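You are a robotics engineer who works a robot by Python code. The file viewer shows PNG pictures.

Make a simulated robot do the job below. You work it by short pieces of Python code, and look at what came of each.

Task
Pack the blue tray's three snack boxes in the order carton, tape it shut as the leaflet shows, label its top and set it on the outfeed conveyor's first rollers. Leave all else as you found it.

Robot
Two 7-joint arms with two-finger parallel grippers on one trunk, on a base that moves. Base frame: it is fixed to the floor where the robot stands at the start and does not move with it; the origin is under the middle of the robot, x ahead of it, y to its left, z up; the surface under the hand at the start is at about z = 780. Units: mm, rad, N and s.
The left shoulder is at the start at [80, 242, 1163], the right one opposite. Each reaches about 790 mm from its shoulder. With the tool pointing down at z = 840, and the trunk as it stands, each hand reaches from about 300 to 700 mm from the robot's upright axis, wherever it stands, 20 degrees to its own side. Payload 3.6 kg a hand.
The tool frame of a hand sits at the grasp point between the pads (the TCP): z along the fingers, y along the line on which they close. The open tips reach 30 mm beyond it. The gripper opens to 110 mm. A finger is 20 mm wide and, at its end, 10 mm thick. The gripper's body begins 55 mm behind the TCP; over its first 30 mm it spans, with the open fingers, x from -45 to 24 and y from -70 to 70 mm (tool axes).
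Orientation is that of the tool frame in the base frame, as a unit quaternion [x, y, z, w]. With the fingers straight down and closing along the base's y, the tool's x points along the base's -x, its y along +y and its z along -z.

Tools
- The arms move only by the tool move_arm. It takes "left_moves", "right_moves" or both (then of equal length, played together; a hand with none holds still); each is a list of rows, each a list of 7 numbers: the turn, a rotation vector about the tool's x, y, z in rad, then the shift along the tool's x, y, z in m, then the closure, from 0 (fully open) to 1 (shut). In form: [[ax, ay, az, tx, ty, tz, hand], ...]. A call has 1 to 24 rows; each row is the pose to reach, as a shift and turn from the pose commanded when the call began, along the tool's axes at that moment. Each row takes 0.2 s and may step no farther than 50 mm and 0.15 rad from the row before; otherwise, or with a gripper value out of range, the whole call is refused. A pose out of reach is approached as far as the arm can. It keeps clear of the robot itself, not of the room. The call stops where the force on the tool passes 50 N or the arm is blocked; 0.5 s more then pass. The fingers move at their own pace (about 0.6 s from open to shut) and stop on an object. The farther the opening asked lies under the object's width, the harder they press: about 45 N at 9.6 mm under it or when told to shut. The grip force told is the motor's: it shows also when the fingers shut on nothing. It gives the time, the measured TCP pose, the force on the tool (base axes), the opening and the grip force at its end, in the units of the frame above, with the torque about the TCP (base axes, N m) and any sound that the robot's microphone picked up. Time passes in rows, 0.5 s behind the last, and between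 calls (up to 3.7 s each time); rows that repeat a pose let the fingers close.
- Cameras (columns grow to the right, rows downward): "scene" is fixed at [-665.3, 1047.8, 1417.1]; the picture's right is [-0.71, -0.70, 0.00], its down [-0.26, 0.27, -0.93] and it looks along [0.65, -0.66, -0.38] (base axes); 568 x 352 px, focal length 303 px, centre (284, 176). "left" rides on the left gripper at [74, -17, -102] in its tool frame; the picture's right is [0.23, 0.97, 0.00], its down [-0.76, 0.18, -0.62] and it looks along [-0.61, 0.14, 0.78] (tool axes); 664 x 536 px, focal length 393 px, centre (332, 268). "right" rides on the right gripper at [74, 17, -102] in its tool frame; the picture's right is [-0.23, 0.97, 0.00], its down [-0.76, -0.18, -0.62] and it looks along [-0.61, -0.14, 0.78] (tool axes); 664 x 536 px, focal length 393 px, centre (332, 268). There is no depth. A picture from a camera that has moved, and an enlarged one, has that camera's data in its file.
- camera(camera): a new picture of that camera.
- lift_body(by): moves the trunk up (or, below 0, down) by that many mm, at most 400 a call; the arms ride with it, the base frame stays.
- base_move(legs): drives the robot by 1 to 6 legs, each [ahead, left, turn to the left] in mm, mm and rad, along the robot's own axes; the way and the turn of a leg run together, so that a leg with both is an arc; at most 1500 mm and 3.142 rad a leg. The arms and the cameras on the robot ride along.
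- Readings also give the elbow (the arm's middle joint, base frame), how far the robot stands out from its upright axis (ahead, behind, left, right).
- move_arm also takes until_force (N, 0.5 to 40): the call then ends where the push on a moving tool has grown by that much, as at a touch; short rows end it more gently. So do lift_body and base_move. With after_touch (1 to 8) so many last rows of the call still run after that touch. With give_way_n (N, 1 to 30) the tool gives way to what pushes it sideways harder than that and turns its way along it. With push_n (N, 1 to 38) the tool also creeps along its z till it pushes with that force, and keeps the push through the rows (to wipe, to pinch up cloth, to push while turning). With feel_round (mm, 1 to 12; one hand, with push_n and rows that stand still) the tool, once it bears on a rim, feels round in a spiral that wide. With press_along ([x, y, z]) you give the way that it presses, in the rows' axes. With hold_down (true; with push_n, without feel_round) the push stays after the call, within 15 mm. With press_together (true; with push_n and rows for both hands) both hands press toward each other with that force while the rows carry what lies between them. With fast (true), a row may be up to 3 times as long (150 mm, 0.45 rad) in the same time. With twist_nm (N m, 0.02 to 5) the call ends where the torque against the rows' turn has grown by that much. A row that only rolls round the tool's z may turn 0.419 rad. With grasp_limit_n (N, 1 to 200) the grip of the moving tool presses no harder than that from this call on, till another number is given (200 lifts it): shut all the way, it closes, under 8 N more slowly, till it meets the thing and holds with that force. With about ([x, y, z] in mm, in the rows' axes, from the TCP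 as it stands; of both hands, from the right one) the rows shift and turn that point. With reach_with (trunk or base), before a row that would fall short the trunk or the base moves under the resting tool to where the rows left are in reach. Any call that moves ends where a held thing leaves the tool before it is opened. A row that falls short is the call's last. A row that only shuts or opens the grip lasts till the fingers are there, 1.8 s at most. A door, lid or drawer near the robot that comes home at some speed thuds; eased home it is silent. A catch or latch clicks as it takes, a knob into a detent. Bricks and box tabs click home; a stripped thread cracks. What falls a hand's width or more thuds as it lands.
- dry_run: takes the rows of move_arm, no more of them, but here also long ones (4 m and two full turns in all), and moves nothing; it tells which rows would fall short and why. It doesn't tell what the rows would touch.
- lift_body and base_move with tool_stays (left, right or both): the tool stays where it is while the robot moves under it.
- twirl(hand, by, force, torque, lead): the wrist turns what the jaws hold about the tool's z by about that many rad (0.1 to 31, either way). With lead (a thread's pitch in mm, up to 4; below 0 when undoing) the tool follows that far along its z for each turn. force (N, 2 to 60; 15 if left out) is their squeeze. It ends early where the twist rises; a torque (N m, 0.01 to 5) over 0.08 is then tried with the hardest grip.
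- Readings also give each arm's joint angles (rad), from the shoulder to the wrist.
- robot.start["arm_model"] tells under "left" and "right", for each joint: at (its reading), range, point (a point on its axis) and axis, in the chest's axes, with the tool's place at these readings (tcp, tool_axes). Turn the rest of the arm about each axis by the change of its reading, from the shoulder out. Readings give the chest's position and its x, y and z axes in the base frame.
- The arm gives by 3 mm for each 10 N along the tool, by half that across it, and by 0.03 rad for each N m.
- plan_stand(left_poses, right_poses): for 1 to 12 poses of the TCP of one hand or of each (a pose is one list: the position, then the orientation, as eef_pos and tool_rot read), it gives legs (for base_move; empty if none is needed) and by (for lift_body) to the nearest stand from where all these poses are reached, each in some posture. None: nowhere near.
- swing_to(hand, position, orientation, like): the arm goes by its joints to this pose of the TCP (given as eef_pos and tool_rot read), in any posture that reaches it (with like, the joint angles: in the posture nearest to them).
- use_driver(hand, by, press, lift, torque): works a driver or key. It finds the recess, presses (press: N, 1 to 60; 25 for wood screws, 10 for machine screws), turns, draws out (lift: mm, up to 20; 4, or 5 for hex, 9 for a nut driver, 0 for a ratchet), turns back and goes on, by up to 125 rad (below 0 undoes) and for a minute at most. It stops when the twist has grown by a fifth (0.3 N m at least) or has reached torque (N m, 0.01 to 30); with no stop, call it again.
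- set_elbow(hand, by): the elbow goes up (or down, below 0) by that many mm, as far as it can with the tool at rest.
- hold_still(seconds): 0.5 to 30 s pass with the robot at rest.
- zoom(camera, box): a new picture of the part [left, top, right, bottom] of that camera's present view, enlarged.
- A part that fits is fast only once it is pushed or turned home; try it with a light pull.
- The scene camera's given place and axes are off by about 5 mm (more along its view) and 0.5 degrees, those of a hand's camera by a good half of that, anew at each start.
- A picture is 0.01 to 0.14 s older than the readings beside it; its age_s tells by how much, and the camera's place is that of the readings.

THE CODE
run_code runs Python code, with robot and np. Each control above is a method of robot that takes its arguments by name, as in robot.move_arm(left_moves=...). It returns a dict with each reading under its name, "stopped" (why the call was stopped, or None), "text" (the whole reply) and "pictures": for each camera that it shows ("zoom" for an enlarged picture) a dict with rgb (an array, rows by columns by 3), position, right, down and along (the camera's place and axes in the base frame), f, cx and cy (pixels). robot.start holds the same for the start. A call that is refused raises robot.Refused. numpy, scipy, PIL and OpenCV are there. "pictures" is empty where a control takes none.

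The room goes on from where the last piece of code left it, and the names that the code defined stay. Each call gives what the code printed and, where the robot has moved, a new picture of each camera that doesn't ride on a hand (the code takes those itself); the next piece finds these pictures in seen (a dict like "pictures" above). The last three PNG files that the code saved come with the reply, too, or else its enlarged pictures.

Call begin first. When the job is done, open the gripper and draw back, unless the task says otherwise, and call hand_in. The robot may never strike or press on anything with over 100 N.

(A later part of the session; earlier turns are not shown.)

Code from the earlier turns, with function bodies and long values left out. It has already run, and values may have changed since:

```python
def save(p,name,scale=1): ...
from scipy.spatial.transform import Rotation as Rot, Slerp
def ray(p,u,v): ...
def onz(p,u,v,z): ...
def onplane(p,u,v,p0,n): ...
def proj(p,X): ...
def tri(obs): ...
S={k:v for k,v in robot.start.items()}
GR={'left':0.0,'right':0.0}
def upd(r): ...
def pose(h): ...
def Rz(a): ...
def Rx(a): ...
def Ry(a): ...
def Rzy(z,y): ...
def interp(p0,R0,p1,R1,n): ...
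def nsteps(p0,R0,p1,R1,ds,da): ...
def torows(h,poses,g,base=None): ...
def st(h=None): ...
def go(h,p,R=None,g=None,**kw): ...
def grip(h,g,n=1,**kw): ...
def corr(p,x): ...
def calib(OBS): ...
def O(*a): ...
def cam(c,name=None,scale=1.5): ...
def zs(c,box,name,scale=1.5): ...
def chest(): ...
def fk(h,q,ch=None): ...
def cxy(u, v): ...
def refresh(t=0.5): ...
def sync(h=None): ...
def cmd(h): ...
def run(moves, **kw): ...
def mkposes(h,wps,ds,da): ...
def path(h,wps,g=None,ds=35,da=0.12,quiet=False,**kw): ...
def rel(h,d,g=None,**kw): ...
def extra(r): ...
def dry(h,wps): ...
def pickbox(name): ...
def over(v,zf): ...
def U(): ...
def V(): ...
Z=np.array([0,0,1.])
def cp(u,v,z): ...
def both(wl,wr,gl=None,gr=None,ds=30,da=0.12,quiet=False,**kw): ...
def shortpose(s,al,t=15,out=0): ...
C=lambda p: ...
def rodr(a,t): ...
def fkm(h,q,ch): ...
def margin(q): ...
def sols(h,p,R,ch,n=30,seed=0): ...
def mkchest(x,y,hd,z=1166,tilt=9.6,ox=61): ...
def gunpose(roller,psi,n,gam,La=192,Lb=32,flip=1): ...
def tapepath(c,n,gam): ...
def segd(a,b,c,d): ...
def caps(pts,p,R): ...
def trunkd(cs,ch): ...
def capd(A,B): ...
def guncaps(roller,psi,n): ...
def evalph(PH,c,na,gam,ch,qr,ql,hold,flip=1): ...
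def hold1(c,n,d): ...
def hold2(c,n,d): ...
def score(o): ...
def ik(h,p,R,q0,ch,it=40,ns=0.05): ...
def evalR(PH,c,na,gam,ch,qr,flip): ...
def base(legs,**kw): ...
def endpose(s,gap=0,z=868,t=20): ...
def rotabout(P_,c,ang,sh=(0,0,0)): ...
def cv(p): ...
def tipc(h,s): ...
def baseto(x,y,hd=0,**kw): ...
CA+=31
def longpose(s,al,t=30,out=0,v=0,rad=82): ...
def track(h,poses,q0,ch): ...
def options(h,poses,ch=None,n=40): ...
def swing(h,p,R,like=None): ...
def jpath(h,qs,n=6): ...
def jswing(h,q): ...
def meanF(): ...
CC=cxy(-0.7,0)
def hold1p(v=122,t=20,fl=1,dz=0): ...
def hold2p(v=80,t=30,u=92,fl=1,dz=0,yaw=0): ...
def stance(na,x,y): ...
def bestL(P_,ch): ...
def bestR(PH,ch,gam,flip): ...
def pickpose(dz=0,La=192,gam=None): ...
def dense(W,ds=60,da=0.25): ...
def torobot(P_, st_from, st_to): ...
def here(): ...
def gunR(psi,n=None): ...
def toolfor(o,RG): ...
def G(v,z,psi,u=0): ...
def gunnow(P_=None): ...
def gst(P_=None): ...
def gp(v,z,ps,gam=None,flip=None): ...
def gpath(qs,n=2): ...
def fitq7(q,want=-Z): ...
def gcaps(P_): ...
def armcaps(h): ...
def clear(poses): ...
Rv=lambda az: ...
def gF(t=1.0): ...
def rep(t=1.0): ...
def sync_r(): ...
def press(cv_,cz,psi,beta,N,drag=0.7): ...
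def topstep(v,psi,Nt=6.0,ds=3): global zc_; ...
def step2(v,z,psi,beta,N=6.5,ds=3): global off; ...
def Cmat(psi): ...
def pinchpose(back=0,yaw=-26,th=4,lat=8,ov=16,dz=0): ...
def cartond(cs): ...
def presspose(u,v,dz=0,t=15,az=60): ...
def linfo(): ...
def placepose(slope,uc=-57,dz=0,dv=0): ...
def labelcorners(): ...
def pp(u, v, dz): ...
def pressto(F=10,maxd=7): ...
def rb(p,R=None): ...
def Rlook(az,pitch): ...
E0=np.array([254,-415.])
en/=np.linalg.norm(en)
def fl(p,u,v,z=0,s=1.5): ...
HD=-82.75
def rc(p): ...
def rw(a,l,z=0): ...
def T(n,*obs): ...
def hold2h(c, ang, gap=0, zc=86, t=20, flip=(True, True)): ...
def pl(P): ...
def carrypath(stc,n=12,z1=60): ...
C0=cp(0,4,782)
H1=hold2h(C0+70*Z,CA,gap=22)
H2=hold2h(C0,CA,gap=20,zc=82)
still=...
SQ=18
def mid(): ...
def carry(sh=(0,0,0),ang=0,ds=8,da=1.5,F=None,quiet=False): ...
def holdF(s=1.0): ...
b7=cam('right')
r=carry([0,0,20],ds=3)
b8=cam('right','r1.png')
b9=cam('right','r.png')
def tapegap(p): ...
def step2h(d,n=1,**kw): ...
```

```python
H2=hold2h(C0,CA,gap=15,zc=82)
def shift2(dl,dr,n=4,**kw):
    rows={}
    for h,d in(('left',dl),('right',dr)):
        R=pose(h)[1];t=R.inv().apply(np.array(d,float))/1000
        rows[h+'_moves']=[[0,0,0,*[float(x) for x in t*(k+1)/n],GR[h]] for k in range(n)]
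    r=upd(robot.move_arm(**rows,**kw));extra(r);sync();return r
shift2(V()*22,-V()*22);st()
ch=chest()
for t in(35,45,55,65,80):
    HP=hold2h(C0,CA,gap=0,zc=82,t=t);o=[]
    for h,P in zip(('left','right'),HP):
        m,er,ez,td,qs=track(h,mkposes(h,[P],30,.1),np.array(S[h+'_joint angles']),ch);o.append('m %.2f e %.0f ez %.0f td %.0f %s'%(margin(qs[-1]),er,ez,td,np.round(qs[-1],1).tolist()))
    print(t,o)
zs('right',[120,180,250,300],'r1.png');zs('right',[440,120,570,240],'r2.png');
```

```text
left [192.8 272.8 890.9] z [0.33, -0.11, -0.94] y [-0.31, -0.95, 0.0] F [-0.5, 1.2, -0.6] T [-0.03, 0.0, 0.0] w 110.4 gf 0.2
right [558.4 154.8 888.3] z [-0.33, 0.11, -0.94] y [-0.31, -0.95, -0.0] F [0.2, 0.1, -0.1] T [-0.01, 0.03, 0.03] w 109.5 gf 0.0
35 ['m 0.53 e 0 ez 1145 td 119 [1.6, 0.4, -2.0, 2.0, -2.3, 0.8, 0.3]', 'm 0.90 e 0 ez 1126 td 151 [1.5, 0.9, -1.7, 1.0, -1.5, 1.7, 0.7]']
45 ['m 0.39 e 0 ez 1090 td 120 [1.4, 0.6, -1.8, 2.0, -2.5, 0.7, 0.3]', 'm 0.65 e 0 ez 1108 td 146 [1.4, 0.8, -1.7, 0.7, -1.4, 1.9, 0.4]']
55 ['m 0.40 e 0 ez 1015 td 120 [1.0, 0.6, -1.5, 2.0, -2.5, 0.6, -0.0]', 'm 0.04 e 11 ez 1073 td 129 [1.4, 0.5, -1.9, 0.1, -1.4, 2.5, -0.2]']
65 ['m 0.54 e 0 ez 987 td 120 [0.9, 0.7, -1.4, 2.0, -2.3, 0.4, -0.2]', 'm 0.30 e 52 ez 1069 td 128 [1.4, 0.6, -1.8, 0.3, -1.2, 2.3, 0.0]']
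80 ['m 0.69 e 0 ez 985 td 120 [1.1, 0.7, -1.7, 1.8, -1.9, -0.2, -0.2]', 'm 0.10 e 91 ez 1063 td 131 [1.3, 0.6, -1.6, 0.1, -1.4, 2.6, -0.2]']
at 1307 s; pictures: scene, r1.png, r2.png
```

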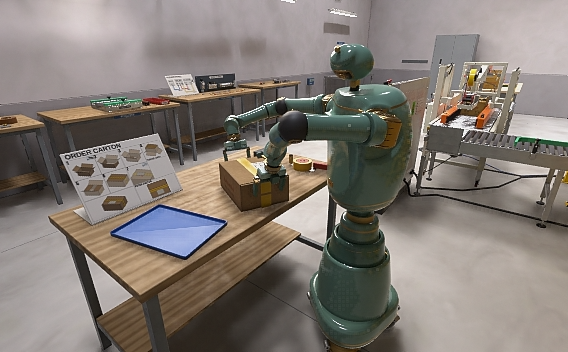

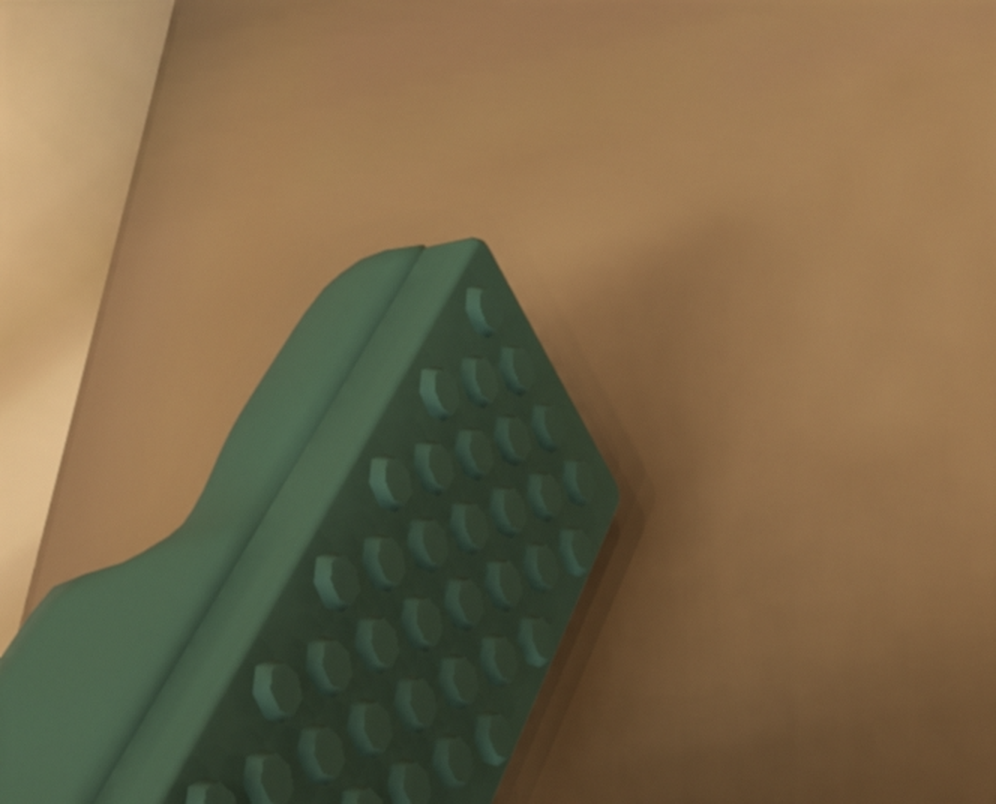

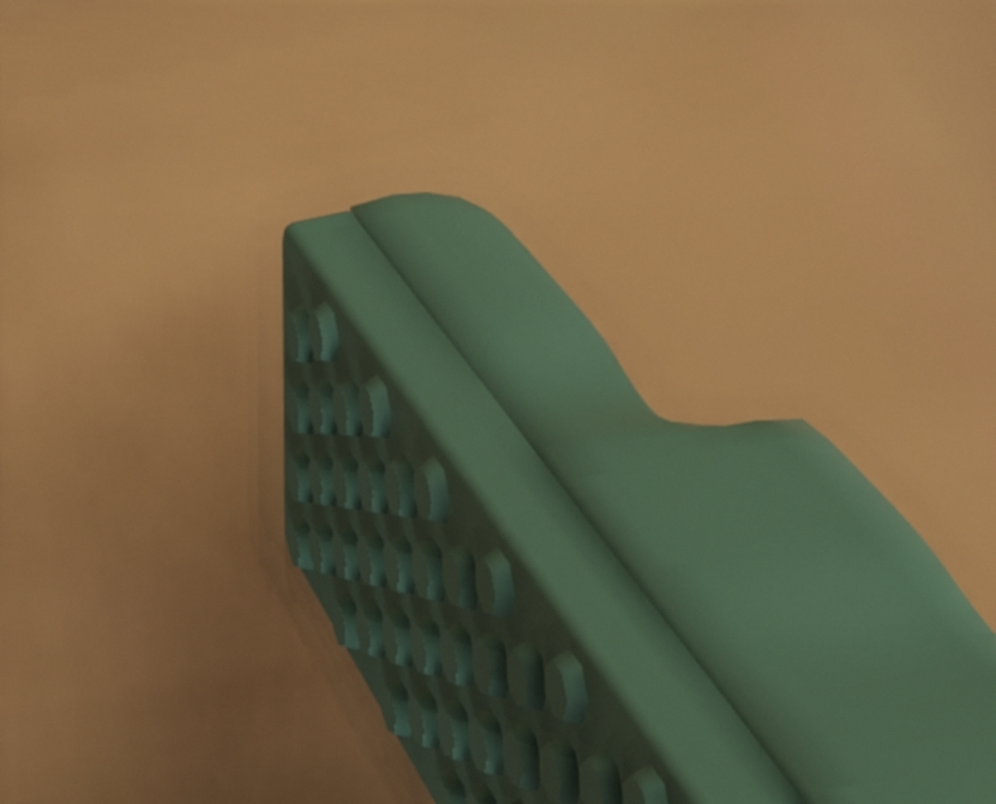

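```python
def step1(h,d,n=2,**kw):
    R=pose(h)[1];t=R.inv().apply(np.array(d,float))/1000
    r=upd(robot.move_arm(**{h+'_moves':[[0,0,0,*[float(x) for x in t*(k+1)/n],GR[h]] for k in range(n)]},**kw));extra(r);sync();return r
def Fc(s=0.6,ang=None):
    r=upd(robot.hold_still(seconds=s));Rr=Rz(CA if ang is None else ang).inv()
    print('  L(u,v,z)',Rr.apply(r['left_mean force']).round(1),'R',Rr.apply(r['right_mean force']).round(1),'z',round(pose('left')[0][2],1),round(pose('right')[0][2],1))
L1=hold2h(C0,CA,gap=25,zc=82,t=20)[0];L2=hold2h(C0,CA,gap=25,zc=82,t=60)[0];L3=hold2h(C0,CA,gap=3,zc=82,t=60)[0]
r=path('left',[L1,L2],da=.08);print(r['bad'],S['left_joint angles'],S['left_elbow'])
r=both([L3],[hold2h(C0,CA,gap=3,zc=82)[1]],ds=4,until_force=3);print(r['stopped'])
r=upd(robot.move_arm(left_moves=still,right_moves=still,push_n=10,press_together=True));extra(r);sync();Fc()
for d in(-2,-3,4,4,-3):
    step1('left',[0,0,d]);print(d,end='');Fc()
```

```text
left [170.7 281.4 868.7] z [0.82, -0.26, -0.5] y [-0.31, -0.95, -0.0] F [0.2, 0.3, 0.1] T [-0.02, 0.02, 0.03] w 110.4 gf 0.0
False [1.243, 0.742, -1.761, 2.026, -2.653, 0.319, 0.407] [-241.1, 425.8, 1060.2]
left [191.8 273.4 869.3] z [0.82, -0.27, -0.5] y [-0.31, -0.95, 0.0] F [0.0, 0.4, -0.3] T [0.0, -0.03, 0.03] w 110.4 gf 0.1
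right [549.4 157.4 891.9] z [-0.33, 0.11, -0.94] y [-0.31, -0.95, -0.0] F [-0.4, -0.2, 0.1] T [-0.02, 0.02, -0.02] w 109.5 gf 0.0
None
  L(u,v,z) [-0.5  9.   0.5] R [ -0.3 -11.1   0.2] z 868.9 891.0
-2  L(u,v,z) [-0.4 10.2  2. ] R [  0.2 -10.9   0.2] z 868.8 891.1
-3  L(u,v,z) [-0.5 11.4  6.6] R [ -0.  -11.4   0.2] z 867.4 891.2
4  L(u,v,z) [-0.7  9.4 -0.4] R [  0.3 -10.5  -0.2] z 867.7 891.0
4  L(u,v,z) [-0.3  9.3 -3.4] R [  0.2 -10.   -0.2] z 872.2 891.2
-3  L(u,v,z) [-0.2 11.9 -1. ] R [ 0.6 -9.7 -0.1] z 869.4 892.6
at 1326 s; pictures: scene
```

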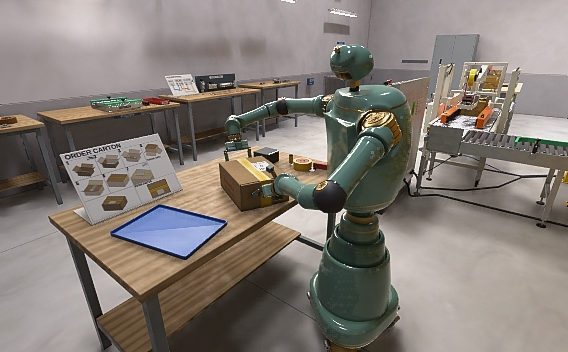

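```python
step1('left',[0,0,-1]);Fc()
shift2(V()*22,-V()*22);st()
TT=60
qL0=np.array(S['left_joint angles']);qR0=np.array(S['right_joint angles'])
def evalst(stc,t=TT,dz=0,cS=(470,0)):
    x,y,hd=stc;chs=mkchest(x,y,hd,z=1180+dz,tilt=9,ox=56);c1=np.array([x,y,0])+Rz(hd).apply([cS[0],cS[1],782+60]);n=8
    W=[hold2h(C0,CA,gap=20,zc=82,t=tt) for tt in(t,)]+[hold2h(C0,CA,zc=82,t=t)]+[hold2h(C0+60*Z+(c1-C0-60*Z)*k/n,CA+(hd-CA)*k/n,zc=82,t=t) for k in range(n+1)]
    o=[]
    for h,k,q0 in(('left',0,qL0),('right',1,qR0)):
        q0,_,_=ik(h,*W[0][k],q0,chs,it=60)
        m,er,ez,td,qs=track(h,[w[k] for w in W],q0,chs);o.append('m %.2f e %.0f ez %.0f td %.0f %s %s'%(m,er,ez,td,np.round(qs[0],1).tolist(),np.round(qs[-1],1).tolist()))
    return o
for hd_ in(40,50,60):
  for dist,lat in((400,200),(440,120),(440,160),(440,200),(480,80),(480,120),(480,160),(520,80),(520,120)):
    c=C0[:2]-Rz(hd_).apply([dist,-lat,0])[:2];de=(c-E0)@en
    if de<215: continue
    print(hd_,dist,lat,c.round(),round(de),evalst((c[0],c[1],hd_)))
```

```text
L(u,v,z) [-0.  11.6  0.1] R [  0.5 -10.    0.1] z 869.4 892.6
left [177.7 276.6 867.5] z [0.82, -0.27, -0.5] y [-0.31, -0.95, -0.0] F [0.4, 0.0, 0.4] T [-0.02, -0.05, 0.02] w 110.4 gf 0.0
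right [561.1 153.2 889.6] z [-0.32, 0.11, -0.94] y [-0.31, -0.95, -0.0] F [0.6, 0.4, -0.6] T [-0.03, -0.02, -0.01] w 109.5 gf 0.0
40 400 200 [-60. 110.] 245 ['m 0.00 e 65 ez 885 td -39 [-0.4, 0.0, -0.4, 2.4, -2.9, 1.2, -1.2] [0.7, 0.9, -0.7, 1.7, -1.6, 1.4, -1.6]', 'm 0.01 e 45 ez 1068 td 125 [1.4, 0.5, -2.1, 0.0, -1.5, 2.7, -0.6] [1.4, 1.1, -1.6, 1.7, -0.9, 1.0, 1.3]']
40 440 120 [-39.  23.] 235 ['m 0.00 e 17 ez 884 td 38 [-0.2, 0.4, -0.4, 2.4, -2.8, 1.1, -0.7] [0.7, 0.9, -0.6, 1.7, -1.6, 1.5, -1.6]', 'm 0.03 e 50 ez 1067 td 113 [1.5, 0.5, -1.9, 0.4, -1.2, 2.3, 0.0] [1.4, 1.1, -1.7, 1.7, -0.9, 1.0, 1.3]']
40 440 160 [-65.  53.] 257 ['m 0.00 e 44 ez 880 td 8 [-0.2, 0.2, -0.4, 2.4, -2.9, 1.2, -1.0] [0.7, 0.9, -0.7, 1.7, -1.6, 1.4, -1.6]', 'm 0.04 e 72 ez 1073 td 119 [1.5, 0.5, -1.9, 0.4, -1.2, 2.3, -0.0] [1.4, 1.1, -1.6, 1.7, -0.9, 1.0, 1.4]']
40 440 200 [-90.  84.] 279 ['m 0.00 e 68 ez 874 td -0 [-0.1, 0.4, -0.6, 2.3, -2.9, 1.0, -0.6] [0.8, 0.9, -0.7, 1.7, -1.5, 1.4, -1.6]', 'm 0.04 e 96 ez 1081 td 124 [1.5, 0.6, -1.9, 0.4, -1.2, 2.3, -0.1] [1.4, 1.1, -1.6, 1.7, -0.9, 1.0, 1.4]']
40 480 80 [-44. -34.] 247 ['m 0.09 e 0 ez 915 td 84 [0.0, 0.7, -0.5, 2.3, -2.6, 0.9, -0.5] [0.7, 0.9, -0.6, 1.7, -1.6, 1.5, -1.6]', 'm 0.00 e 84 ez 1078 td 106 [1.5, 0.4, -1.8, 0.3, -1.2, 2.2, 0.1] [1.4, 1.1, -1.7, 1.7, -0.9, 1.0, 1.3]']
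40 480 120 [-70.  -3.] 269 ['m 0.02 e 0 ez 891 td 62 [0.1, 0.5, -0.5, 2.3, -2.7, 1.0, -0.6] [0.7, 0.9, -0.7, 1.7, -1.6, 1.4, -1.6]', 'm 0.00 e 154 ez 1060 td 107 [1.5, 0.4, -1.9, 0.3, -1.2, 2.2, 0.1] [1.4, 0.3, -1.7, 0.0, -1.2, 2.3, 0.3]']
40 480 160 [-95.  28.] 291 ['m 0.00 e 30 ez 873 td 32 [0.1, 0.4, -0.6, 2.3, -2.9, 1.1, -0.6] [0.8, 0.9, -0.7, 1.7, -1.5, 1.4, -1.6]', 'm 0.00 e 120 ez 1088 td 117 [1.5, 0.5, -1.9, 0.3, -1.2, 2.2, 0.0] [1.4, 1.1, -1.7, 1.7, -0.9, 1.0, 1.3]']
40 520 80 [-74. -59.] 281 ['m 0.21 e 0 ez 938 td 104 [0.3, 0.8, -0.7, 2.2, -2.5, 0.8, -0.4] [0.8, 0.9, -0.7, 1.7, -1.5, 1.4, -1.6]', 'm 0.00 e 131 ez 1095 td 105 [1.5, 0.4, -1.8, 0.3, -1.1, 2.1, 0.2] [1.4, 1.1, -1.7, 1.7, -0.9, 1.0, 1.3]']
40 520 120 [-100.  -29.] 303 ['m 0.13 e 0 ez 909 td 83 [0.3, 0.6, -0.7, 2.2, -2.7, 0.9, -0.4] [0.8, 0.9, -0.7, 1.7, -1.5, 1.4, -1.6]', 'm 0.00 e 146 ez 1099 td 111 [1.6, 0.4, -1.8, 0.3, -1.1, 2.1, 0.2] [1.4, 1.1, -1.7, 1.7, -0.9, 1.0, 1.3]']
50 400 200 [-35.  36.] 230 ['m 0.00 e 16 ez 882 td 51 [0.1, 0.5, -0.7, 2.3, -2.8, 1.1, -0.6] [0.8, 0.9, -0.7, 1.7, -1.5, 1.4, -1.6]', 'm 0.48 e 0 ez 1085 td 144 [1.4, 0.8, -1.8, 0.5, -1.4, 2.3, -0.1] [1.3, 1.1, -1.5, 1.7, -1.0, 1.0, 1.4]']
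50 440 160 [-30. -20.] 232 ['m 0.17 e 0 ez 920 td 92 [0.3, 0.7, -0.8, 2.2, -2.6, 0.9, -0.5] [0.8, 0.9, -0.7, 1.7, -1.5, 1.4, -1.6]', 'm 0.20 e 6 ez 1072 td 132 [1.4, 0.6, -2.0, 0.2, -1.3, 2.5, -0.2] [1.5, 1.1, -1.7, 1.7, -0.9, 1.0, 1.3]']
50 440 200 [-61.   5.] 259 ['m 0.07 e 0 ez 900 td 74 [0.3, 0.5, -0.9, 2.2, -2.7, 1.0, -0.4] [0.8, 1.0, -0.8, 1.7, -1.4, 1.3, -1.6]', 'm 0.02 e 39 ez 1060 td 128 [1.4, 0.7, -1.9, 0.4, -1.2, 2.3, -0.0] [1.4, 1.1, -1.7, 1.7, -0.9, 1.0, 1.3]']
50 480 120 [-25. -77.] 234 ['m 0.27 e 0 ez 1001 td 132 [0.8, 0.9, -1.3, 2.1, -2.3, 0.5, -0.2] [1.0, 1.0, -1.1, 1.7, -1.2, 1.1, -1.7]', 'm 0.00 e 154 ez 1061 td 107 [1.4, 0.5, -1.8, 0.3, -1.2, 2.2, 0.1] [1.4, 0.3, -1.7, 0.0, -1.2, 2.3, 0.3]']
50 480 160 [-56. -51.] 261 ['m 0.29 e 0 ez 954 td 112 [0.6, 0.8, -1.0, 2.1, -2.5, 0.7, -0.3] [0.9, 1.0, -0.9, 1.7, -1.3, 1.2, -1.6]', 'm 0.00 e 62 ez 1070 td 122 [1.5, 0.6, -1.8, 0.3, -1.2, 2.2, 0.1] [1.4, 1.1, -1.6, 1.7, -0.9, 1.0, 1.3]']
50 520 80 [ -20. -133.] 236 ['m 0.00 e 0 ez 1102 td 146 [1.5, 1.0, -2.0, 2.0, -2.2, 0.0, 0.1] [2.0, 0.9, -2.6, 1.7, -2.7, -0.9, 1.2]', 'm 0.00 e 67 ez 1076 td 110 [1.5, 0.4, -1.7, 0.3, -1.1, 2.1, 0.3] [1.4, 1.1, -1.6, 1.7, -0.9, 1.0, 1.3]']
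50 520 120 [ -51. -107.] 264 ['m 0.41 e 0 ez 1057 td 144 [1.2, 0.9, -1.7, 2.0, -2.3, 0.2, 0.1] [1.3, 1.1, -1.5, 1.7, -1.0, 1.0, -1.8]', 'm 0.00 e 154 ez 1059 td 107 [1.5, 0.5, -1.8, 0.3, -1.2, 2.1, 0.2] [1.4, 0.3, -1.8, 0.0, -1.1, 2.3, 0.3]']
60 440 200 [-18. -67.] 226 ['m 0.38 e 0 ez 1029 td 133 [1.2, 0.8, -1.7, 2.0, -2.3, 0.3, -0.0] [1.3, 1.1, -1.4, 1.7, -1.0, 1.0, -1.7]', 'm 0.60 e 0 ez 1087 td 148 [1.3, 0.9, -1.7, 0.6, -1.2, 2.1, 0.2] [1.3, 1.1, -1.5, 1.7, -1.0, 1.0, 1.4]']
60 480 160 [  -3. -122.] 218 ['m 0.00 e 0 ez 1120 td 140 [1.6, 0.7, -2.2, 1.9, -2.3, -0.1, 0.4] [2.0, 0.9, -2.6, 1.7, -2.7, -0.9, 1.2]', 'm 0.39 e 0 ez 1077 td 140 [1.3, 0.7, -1.7, 0.4, -1.3, 2.2, 0.2] [1.3, 1.1, -1.5, 1.7, -1.0, 1.0, 1.4]']
at 1331 s; pictures: scene
```

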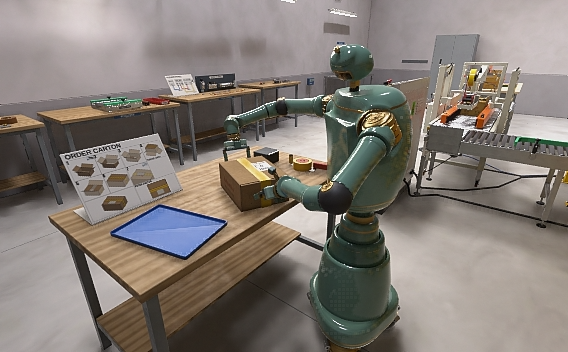

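```python
ch=chest();x,y,hd=here()
for ca in(45,52,58):
  for c in((330,200),(310,190),(300,170),(320,170)):
    cc=np.array([*c,782.]);c1=rb([470,0,842]);n=6
    W=[hold2h(cc,ca,gap=20,zc=82,t=TT),hold2h(cc,ca,zc=82,t=TT)]+[hold2h(cc+60*Z+(c1-cc-60*Z)*k/n,ca+(hd-ca)*k/n,zc=82,t=TT) for k in range(n+1)];o=[]
    for h,k,q0 in(('left',0,qL0),('right',1,qR0)):
        q0,_,_=ik(h,*W[0][k],q0,ch,it=60)
        m,er,ez,td,qs=track(h,[w[k] for w in W],q0,ch);o.append('m %.2f e %.0f ez %.0f td %.0f %s %s'%(m,er,ez,td,np.round(qs[0],1).tolist(),np.round(qs[-1],1).tolist()))
    Rr=W[0][1];camr=Rr[0]+Rr[1].apply([74,17,-102])
    print(ca,c,'edge',round(-(cc[:2]-E0)@en),'cam',camr.round(),o)
# the placement with this tilt
TG=hold2h(rw(2330,-360,650),HD,zc=82,t=TT)
for a in(1760,1790):
  for dz in(-100,-200,-280):
    P=rw(a,-380);chs=mkchest(P[0],P[1],HD,z=1179+dz,tilt=9,ox=56);out=[]
    for h,k,q0 in(('left',0,[1.3,1.1,-1.4,1.7,-1.0,1.0,-1.7]),('right',1,[1.3,1.1,-1.5,1.7,-1.0,1.0,1.4])):
        q,e,pts=ik(h,TG[k][0],TG[k][1],np.array(q0),chs,it=80);out.append((round(float(e),1),np.round(q,1).tolist(),rc(pts[3]).round().tolist(),rc(pts[5]).round().tolist()))
    print(a,dz,out)
```

```text
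45 (330, 200) edge 153 cam [555. -49. 857.] ['m 0.00 e 0 ez 1175 td 119 [1.8, 0.4, -2.5, 1.5, -2.5, -0.8, 1.0] [2.0, 0.8, -2.6, 1.7, -2.7, -0.9, 1.2]', 'm 0.76 e 0 ez 1104 td 154 [1.1, 1.4, -1.5, 1.5, -0.7, 1.2, 0.8] [1.3, 1.1, -1.5, 1.7, -1.0, 1.0, 1.4]']
45 (310, 190) edge 132 cam [535. -59. 857.] ['m 0.00 e 0 ez 1180 td 123 [1.8, 0.5, -2.5, 1.6, -2.5, -0.7, 1.0] [2.0, 0.8, -2.6, 1.7, -2.7, -0.9, 1.2]', 'm 0.69 e 0 ez 1105 td 154 [1.0, 1.5, -1.5, 1.6, -0.7, 1.1, 0.8] [1.3, 1.1, -1.5, 1.7, -1.0, 1.0, 1.4]']
45 (300, 170) edge 119 cam [525. -79. 857.] ['m 0.00 e 0 ez 1182 td 124 [1.8, 0.5, -2.5, 1.7, -2.5, -0.6, 0.9] [2.0, 0.8, -2.6, 1.7, -2.7, -0.9, 1.2]', 'm 0.64 e 0 ez 1106 td 154 [1.1, 1.5, -1.6, 1.7, -0.7, 1.1, 0.8] [1.3, 1.1, -1.5, 1.7, -1.0, 1.0, 1.4]']
45 (320, 170) edge 139 cam [545. -79. 857.] ['m 0.00 e 0 ez 1179 td 120 [1.8, 0.4, -2.5, 1.6, -2.5, -0.6, 0.9] [2.0, 0.8, -2.6, 1.7, -2.7, -0.9, 1.2]', 'm 0.70 e 0 ez 1106 td 154 [1.1, 1.5, -1.6, 1.6, -0.7, 1.2, 0.7] [1.3, 1.1, -1.5, 1.7, -1.0, 1.0, 1.4]']
52 (330, 200) edge 153 cam [584. -20. 857.] ['m 0.00 e 0 ez 1174 td 126 [1.8, 0.5, -2.4, 1.7, -2.5, -0.5, 0.8] [2.0, 0.8, -2.6, 1.7, -2.7, -0.9, 1.2]', 'm 0.81 e 0 ez 1105 td 154 [1.1, 1.3, -1.5, 1.4, -0.9, 1.4, 0.7] [1.3, 1.1, -1.5, 1.7, -1.0, 1.0, 1.4]']
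52 (310, 190) edge 132 cam [564. -30. 857.] ['m 0.00 e 0 ez 1175 td 130 [1.8, 0.6, -2.4, 1.8, -2.5, -0.5, 0.8] [2.0, 0.8, -2.6, 1.7, -2.7, -0.9, 1.2]', 'm 0.79 e 0 ez 1105 td 154 [1.1, 1.3, -1.5, 1.5, -0.9, 1.4, 0.8] [1.3, 1.1, -1.5, 1.7, -1.0, 1.0, 1.4]']
52 (300, 170) edge 119 cam [554. -50. 857.] ['m 0.00 e 0 ez 1170 td 132 [1.8, 0.6, -2.4, 1.9, -2.4, -0.4, 0.7] [2.0, 0.8, -2.6, 1.7, -2.7, -0.9, 1.2]', 'm 0.75 e 0 ez 1106 td 154 [1.1, 1.4, -1.5, 1.5, -0.8, 1.3, 0.7] [1.3, 1.1, -1.5, 1.7, -1.0, 1.0, 1.4]']
52 (320, 170) edge 139 cam [574. -50. 857.] ['m 0.00 e 0 ez 1169 td 128 [1.8, 0.5, -2.4, 1.8, -2.4, -0.4, 0.7] [2.0, 0.8, -2.6, 1.7, -2.7, -0.9, 1.2]', 'm 0.79 e 0 ez 1106 td 154 [1.1, 1.4, -1.5, 1.4, -0.8, 1.4, 0.7] [1.3, 1.1, -1.5, 1.7, -1.0, 1.0, 1.4]']
58 (330, 200) edge 153 cam [605.   8. 857.] ['m 0.00 e 0 ez 1157 td 134 [1.8, 0.6, -2.4, 1.9, -2.4, -0.3, 0.6] [2.0, 0.8, -2.6, 1.7, -2.7, -0.9, 1.2]', 'm 0.81 e 0 ez 1101 td 154 [1.2, 1.2, -1.5, 1.2, -1.0, 1.6, 0.6] [1.3, 1.1, -1.5, 1.7, -1.0, 1.0, 1.4]']
58 (310, 190) edge 132 cam [585.  -2. 857.] ['m 0.00 e 0 ez 1153 td 138 [1.7, 0.7, -2.4, 1.9, -2.4, -0.3, 0.5] [2.0, 0.8, -2.6, 1.7, -2.7, -0.9, 1.2]', 'm 0.81 e 0 ez 1105 td 154 [1.2, 1.2, -1.5, 1.3, -1.0, 1.5, 0.7] [1.3, 1.1, -1.5, 1.7, -1.0, 1.0, 1.4]']
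58 (300, 170) edge 119 cam [575. -22. 857.] ['m 0.00 e 0 ez 1139 td 140 [1.7, 0.7, -2.3, 2.0, -2.3, -0.2, 0.4] [2.0, 0.8, -2.6, 1.7, -2.7, -0.9, 1.2]', 'm 0.80 e 0 ez 1106 td 154 [1.1, 1.3, -1.5, 1.4, -0.9, 1.5, 0.7] [1.3, 1.1, -1.5, 1.7, -1.0, 1.0, 1.4]']
58 (320, 170) edge 139 cam [595. -22. 857.] ['m 0.00 e 0 ez 1138 td 138 [1.7, 0.7, -2.3, 2.0, -2.3, -0.2, 0.4] [2.0, 0.8, -2.6, 1.7, -2.7, -0.9, 1.2]', 'm 0.81 e 0 ez 1107 td 154 [1.2, 1.3, -1.5, 1.3, -1.0, 1.6, 0.6] [1.3, 1.1, -1.5, 1.7, -1.0, 1.0, 1.4]']
1760 -100 [(0.0, [1.2, 0.7, -1.5, 0.9, -1.0, 1.4, -2.2], [2068.0, 30.0, 952.0], [2330.0, -6.0, 833.0]), (0.0, [1.2, 0.6, -1.5, 1.0, -1.0, 1.3, 1.0], [2074.0, -782.0, 951.0], [2330.0, -714.0, 833.0])]
1760 -200 [(0.0, [1.4, 0.8, -1.4, 1.2, -1.0, 1.4, -2.0], [2058.0, 68.0, 898.0], [2330.0, -6.0, 833.0]), (0.0, [1.4, 0.8, -1.5, 1.2, -1.0, 1.2, 1.3], [2068.0, -818.0, 899.0], [2330.0, -714.0, 833.0])]
1760 -280 [(0.0, [1.5, 0.9, -1.4, 1.3, -1.1, 1.4, -1.8], [2054.0, 81.0, 852.0], [2330.0, -6.0, 833.0]), (0.0, [1.5, 0.8, -1.5, 1.3, -1.0, 1.3, 1.4], [2066.0, -830.0, 854.0], [2330.0, -714.0, 833.0])]
1790 -100 [(0.0, [1.2, 0.8, -1.5, 1.1, -1.0, 1.3, -2.1], [2075.0, 60.0, 954.0], [2330.0, -6.0, 833.0]), (0.0, [1.2, 0.7, -1.5, 1.2, -0.9, 1.1, 1.1], [2084.0, -809.0, 953.0], [2330.0, -714.0, 833.0])]
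1790 -200 [(0.0, [1.3, 0.9, -1.4, 1.4, -1.0, 1.3, -1.9], [2065.0, 90.0, 900.0], [2330.0, -6.0, 833.0]), (0.0, [1.4, 0.9, -1.5, 1.4, -1.0, 1.1, 1.3], [2078.0, -839.0, 900.0], [2330.0, -714.0, 833.0])]
1790 -280 [(0.0, [1.5, 1.0, -1.4, 1.5, -1.1, 1.3, -1.7], [2062.0, 102.0, 852.0], [2330.0, -6.0, 833.0]), (0.0, [1.5, 0.9, -1.5, 1.5, -1.0, 1.2, 1.5], [2075.0, -850.0, 854.0], [2330.0, -714.0, 833.0])]
at 1331 s; pictures: none, as the robot has not moved
```

```python
H2=hold2h(C0,CA,gap=22,zc=82)
r=path('left',[hold2h(C0,CA,gap=25,zc=82,t=60)[0],H2[0]],da=.08);print(r['bad'],S['left_joint angles'],S['left_elbow'])
H3=hold2h(C0,CA,gap=4,zc=82)
r=both([H3[0]],[H3[1]],ds=4,until_force=3);print(r['stopped'])
r=upd(robot.move_arm(left_moves=still,right_moves=still,push_n=10,press_together=True));extra(r);sync();Fc()
print(mid(),S['left_joint angles'],S['right_joint angles'])
tgt=np.array([322,213,0.]);d=tgt-mid();d[2]=0
r=carry(d/2,-16,ds=5,da=1.2,F=10);print(r['bad'],S['left_joint angles'],S['right_joint angles'])
if not r['bad']:
    d=tgt-mid();d[2]=0
    r=carry(d,-16,ds=5,da=1.2,F=10);print(r['bad'],S['left_joint angles'],S['right_joint angles'],mid())
cam('right','r.png');
```

```text
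left [185.1 276.3 890.2] z [0.33, -0.11, -0.94] y [-0.31, -0.95, -0.0] F [0.1, 0.2, -0.3] T [-0.05, 0.0, 0.01] w 110.4 gf 0.0
False [1.655, 0.394, -1.857, 1.95, -2.197, 1.141, 0.07] [-117.4, 436.2, 1149.0]
left [203.4 270.2 888.9] z [0.33, -0.11, -0.94] y [-0.3, -0.95, -0.0] F [0.1, -0.4, 0.7] T [0.0, 0.0, 0.02] w 110.4 gf 0.0
right [550.1 156.9 889.3] z [-0.32, 0.11, -0.94] y [-0.31, -0.95, -0.0] F [0.4, 0.4, 1.2] T [0.03, 0.02, 0.02] w 109.5 gf 0.0
None
  L(u,v,z) [-0.1 10.5 -0.1] R [-0.3 -9.1 -0. ] z 888.3 890.7
[375.8 213.7 889.5] [1.651, 0.314, -1.845, 1.864, -2.166, 1.159, 0.045] [1.576, 0.967, -1.7, 1.265, -1.691, 1.571, 1.021]
left [202.7 312.6 888.1] z [0.28, -0.18, -0.94] y [-0.55, -0.83, 0.0] F [-7.0, 4.7, -0.4] T [0.12, 0.16, 0.16] w 110.4 gf 0.1
right [495.8 115.  889.9] z [-0.28, 0.17, -0.94] y [-0.55, -0.83, 0.01] F [8.5, -6.0, 0.2] T [-0.12, -0.19, 0.27] w 109.5 gf 0.0
False [1.667, 0.38, -1.847, 1.733, -1.909, 1.115, -0.496] [1.52, 1.206, -1.651, 1.691, -1.751, 1.395, 1.543]
left [209.2 350.5 890.2] z [0.21, -0.25, -0.94] y [-0.76, -0.65, -0.0] F [-5.7, 7.4, 0.5] T [0.17, 0.18, 0.09] w 110.4 gf 0.1
right [435.8  76.2 890.4] z [-0.22, 0.24, -0.95] y [-0.76, -0.65, 0.01] F [6.4, -8.2, 0.7] T [-0.18, -0.17, 0.33] w 109.5 gf 0.2
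False [1.67, 0.356, -1.841, 1.531, -1.712, 1.194, -1.058] [1.445, 1.388, -1.63, 2.068, -1.892, 1.229, 2.108] [322.5 213.3 890.3]
at 1348 s; pictures: scene, r.png
```

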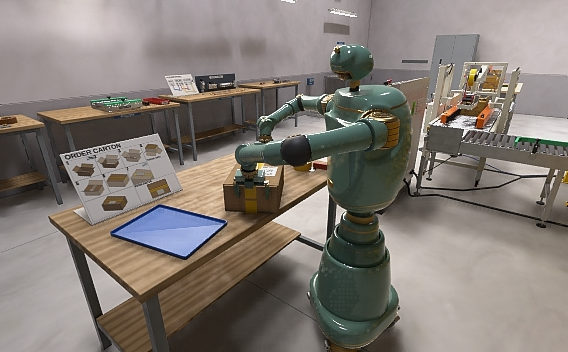

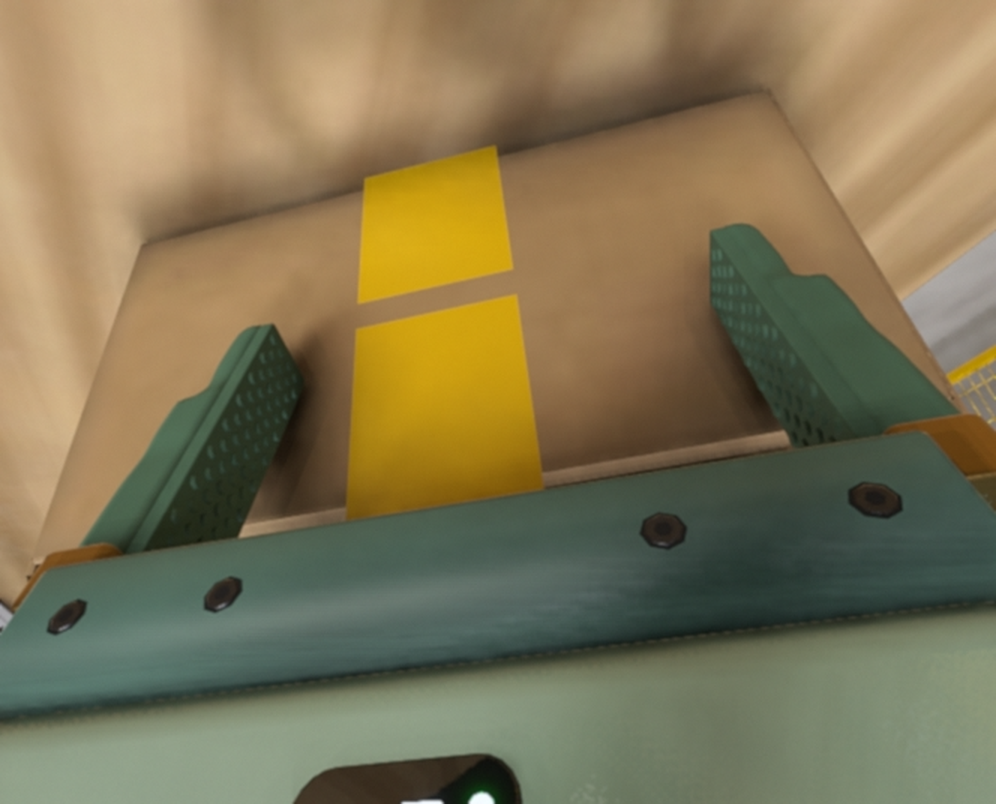

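```python
CA=40.5;CC=np.array([333.,222.]) if len(CC)==2 else np.array([333.,222.,CC[2]])
shift2(V()*25,-V()*25)
C0=np.array([333,222,782.])
r=both([(cmd('left')[0]+170*Z,None)],[(cmd('right')[0]+170*Z,None)]);print(r['bad'])
r=baseto(-40,-95,40.5);print(r['stopped'],here(),(np.array(here()[:2])-E0)@en)
HP=hold2h(C0+170*Z,CA,gap=25);HQ=hold2h(C0+170*Z,CA,gap=25,flip=(True,False))
r=both([HP[0]],[HP[1]]);print(r['bad'],S['left_joint angles'],S['right_joint angles'])
print(S["right joints allow a turn about the tool's z of"])
b10=cam('right','r0.png')
p,R=HP[1];W=[(p,R*Rot.from_rotvec([0,0,-np.pi*k/4])) for k in range(1,5)]
print((W[-1][1].inv()*HQ[1][1]).magnitude())
dry('right',W);
```

```text
left [ 195.9  365.3 1059.2] z [0.22, -0.26, -0.94] y [-0.76, -0.65, -0.0] F [0.3, -0.4, 0.2] T [0.0, 0.0, 0.0] w 110.4 gf 0.0
right [ 447.8   58.6 1059.6] z [-0.23, 0.25, -0.94] y [-0.77, -0.64, 0.01] F [0.4, -0.3, 1.1] T [0.01, -0.04, 0.0] w 109.5 gf 0.1
False
base [-40.5, -98.2, 0.709]
None (-40.5, -98.2, np.float64(40.62270767477536)) 252.14102673065094
left [ 203.4  378.6 1065. ] z [0.22, -0.26, -0.94] y [-0.76, -0.65, -0.0] F [0.5, 0.6, 0.4] T [0.02, 0.03, 0.03] w 110.4 gf 0.0
right [ 464.8   68.6 1059.8] z [-0.22, 0.26, -0.94] y [-0.76, -0.65, 0.0] F [0.5, -0.6, -0.1] T [0.01, -0.01, 0.01] w 109.5 gf 0.2
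False [2.023, 0.902, -1.765, 1.784, -1.609, 1.559, -1.203] [1.705, 0.901, -1.347, 1.798, -1.89, 1.815, 1.92]
[1.047, -4.887]
1.1978388074229732e-16
right hand would fall short: row 4 (row 4: joint 5, 7 at its end (1 is at the shoulder); short by 1.0 mm and 1.484 rad; another posture of the arm reaches the last pose; with reach_with the robot looks for a place from which the rows are in reach)
at 1358 s; pictures: scene, r0.png
```

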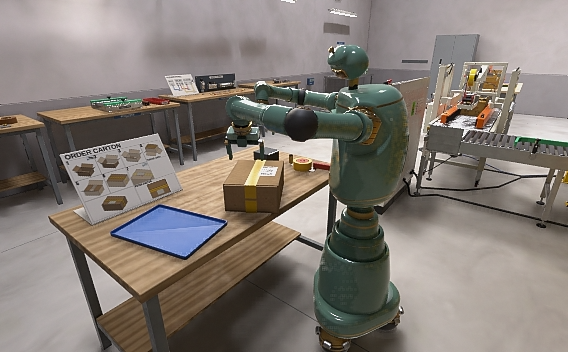

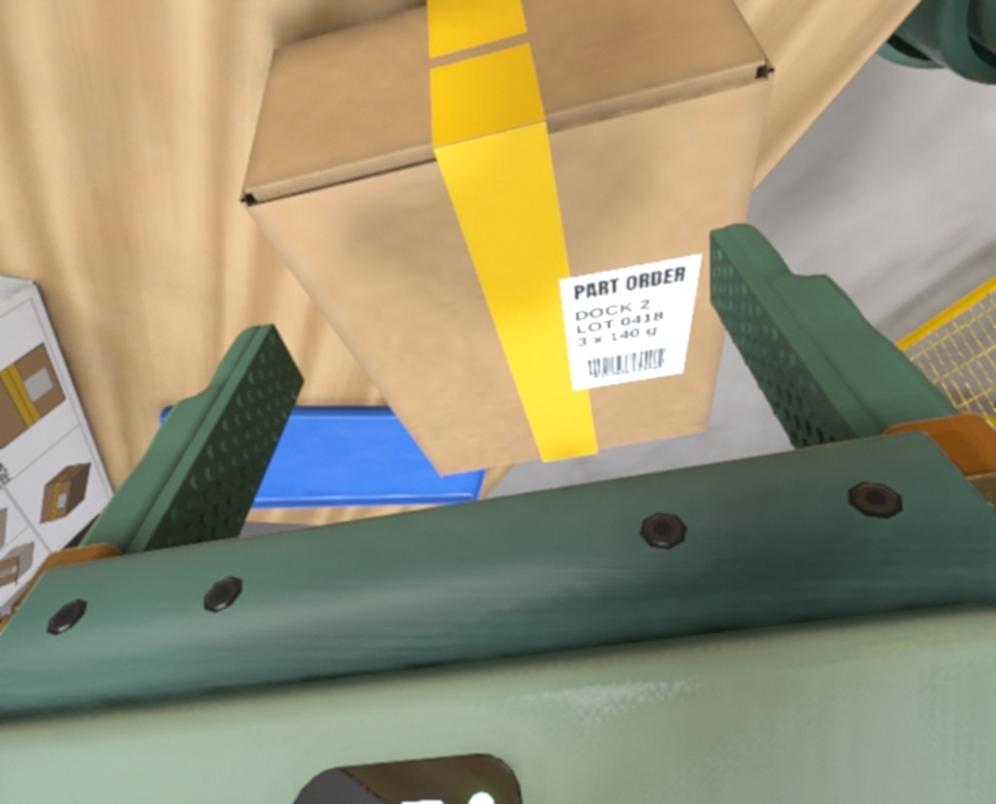

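```python
W=[(p,R*Rot.from_rotvec([0,0,np.pi*k/4])) for k in range(1,5)]
r=dry('right',W)
if 'every row' in r['text']:
    r=path('right',W,da=.14);print(r['bad'],S['right_joint angles'])
for u,v in [(242,200),(774,69),(441,477),(707,430)]: print(cv(fl(b10,u,v,906)).round(1))
a11=cam('left','l.png');b11=cam('right','r.png')
```

```text
right hand would fall short: row 3, 4 (row 3: joint 5, 7 at its end (1 is at the shoulder); short by 2.0 mm and 0.698 rad; another posture of the arm reaches the last pose; with reach_with the robot looks for a place from which the rows are in reach)
[ 116.2 -151.9  906. ]
[-115.  -151.6  906. ]
[120.1 168.3 906. ]
[-114.8  161.2  906. ]
at 1361 s; pictures: scene, l.png, r.png
```

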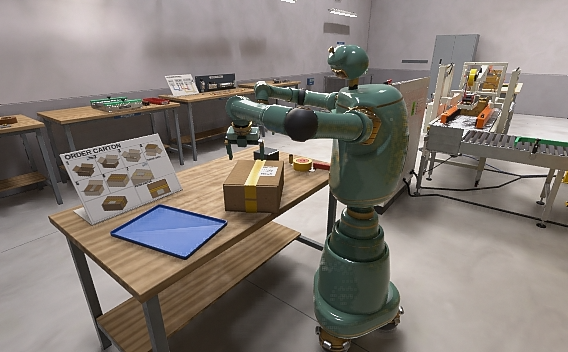

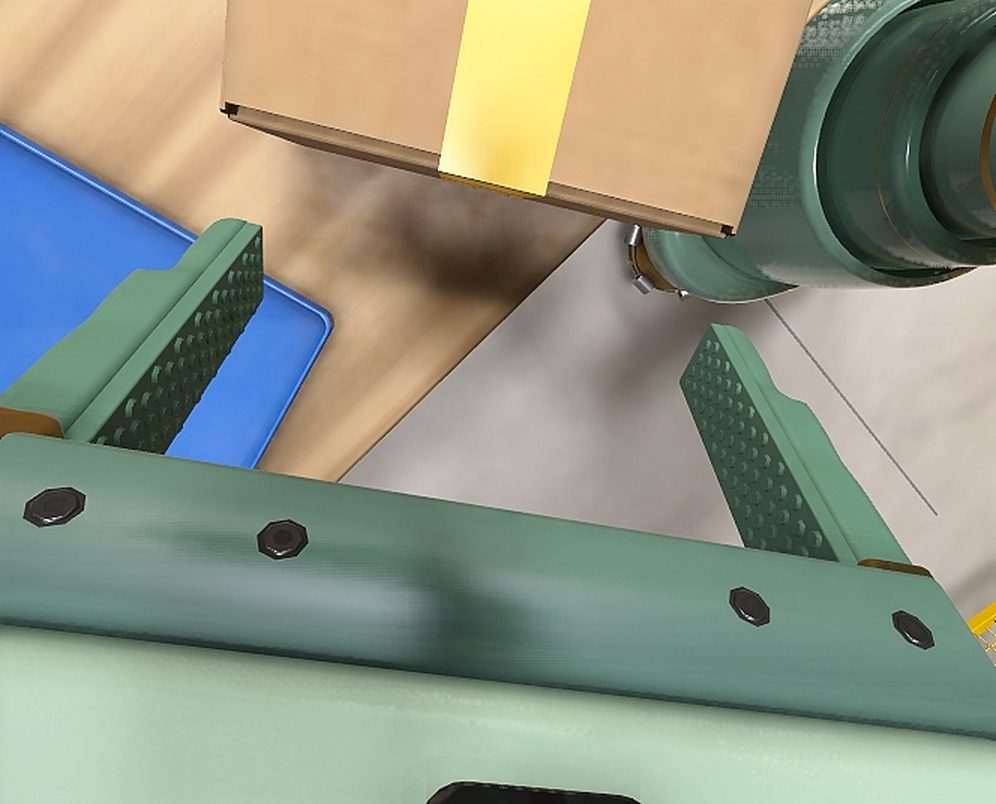

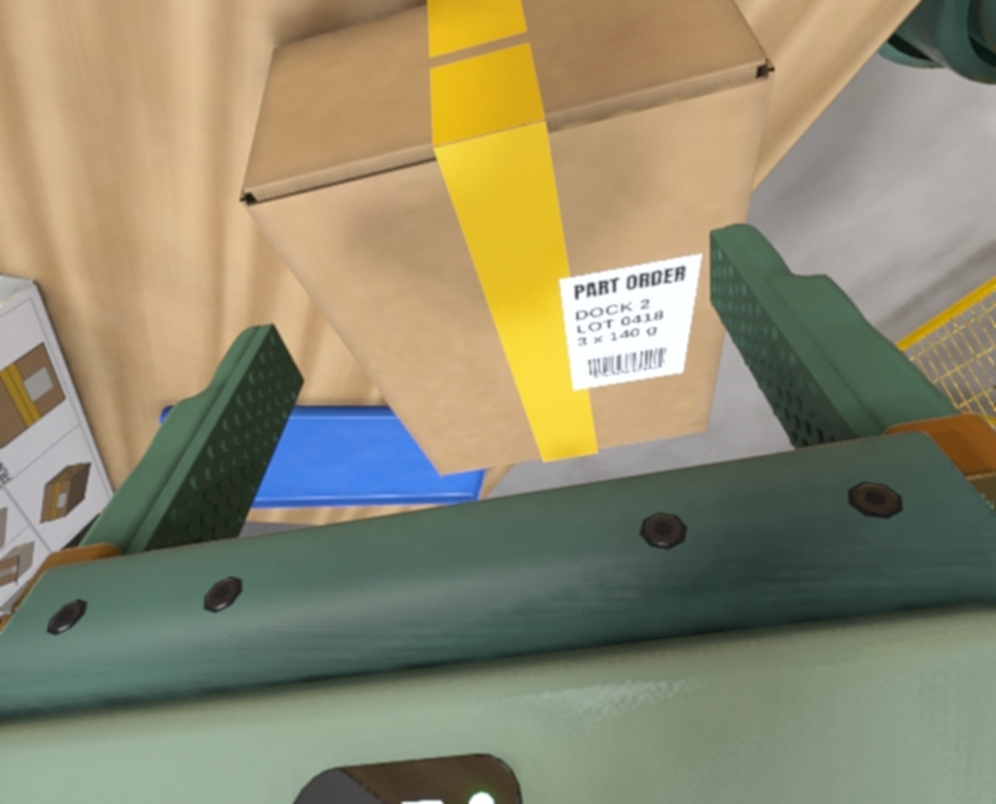

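```python
for u,v in[(220,111),(737,237)]: print(cv(fl(a11,u,v,906)).round(1))
p,R=HP[1]
for k in(1,2):
    r=path('right',[(p,R*Rot.from_rotvec([0,0,-np.pi/2*k]))],da=.14);print(r['bad'],S['right_joint angles'])
    if r['bad']: break
FP=(True,False)
if not r['bad']:
    HP=hold2h(C0+110*Z,CA,gap=28,zc=82,t=TT,flip=FP)
    r=both([HP[0]],[HP[1]],da=.08,ds=15);print(r['bad'],S['left_joint angles'],S['right_joint angles'],S['left_elbow'],S['right_elbow'],S['stands out'])
    a12=cam('left','l.png');b12=cam('right','r.png')
```

```text
[115.3 156.6 906. ]
[-117.3  156.7  906. ]
right [ 464.    68.1 1062.3] z [-0.22, 0.26, -0.94] y [0.61, -0.71, -0.34] F [-0.3, 0.4, -0.8] T [-0.01, -0.03, -0.01] w 109.5 gf 0.0
False [1.782, 0.909, -1.457, 1.796, -1.819, 1.744, 0.363]
right [ 463.5   68.2 1061.2] z [-0.22, 0.26, -0.94] y [0.76, 0.65, 0.0] F [-0.1, -0.2, -0.1] T [0.0, 0.0, -0.02] w 109.5 gf 0.0
False [1.827, 0.916, -1.52, 1.803, -1.775, 1.693, -1.196]
left [192.1 387.4 980.2] z [0.56, -0.65, -0.51] y [-0.76, -0.65, -0.0] F [-0.3, 0.2, 0.8] T [-0.02, 0.0, -0.01] w 110.4 gf 0.2
right [472.8  57.1 980.8] z [-0.56, 0.66, -0.5] y [0.76, 0.65, 0.0] F [-1.1, 0.0, 1.1] T [0.02, 0.0, 0.04] w 109.5 gf 0.1
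False [1.443, 1.103, -1.524, 1.656, -0.972, 1.155, -1.765] [1.246, 1.089, -1.265, 1.66, -1.114, 1.227, -1.707] [-191.9, 439.8, 1136.3] [463.8, -328.6, 1109.3] [560.0, 323.0, 572.0, 575.0]
at 1372 s; pictures: scene, l.png, r.png
```

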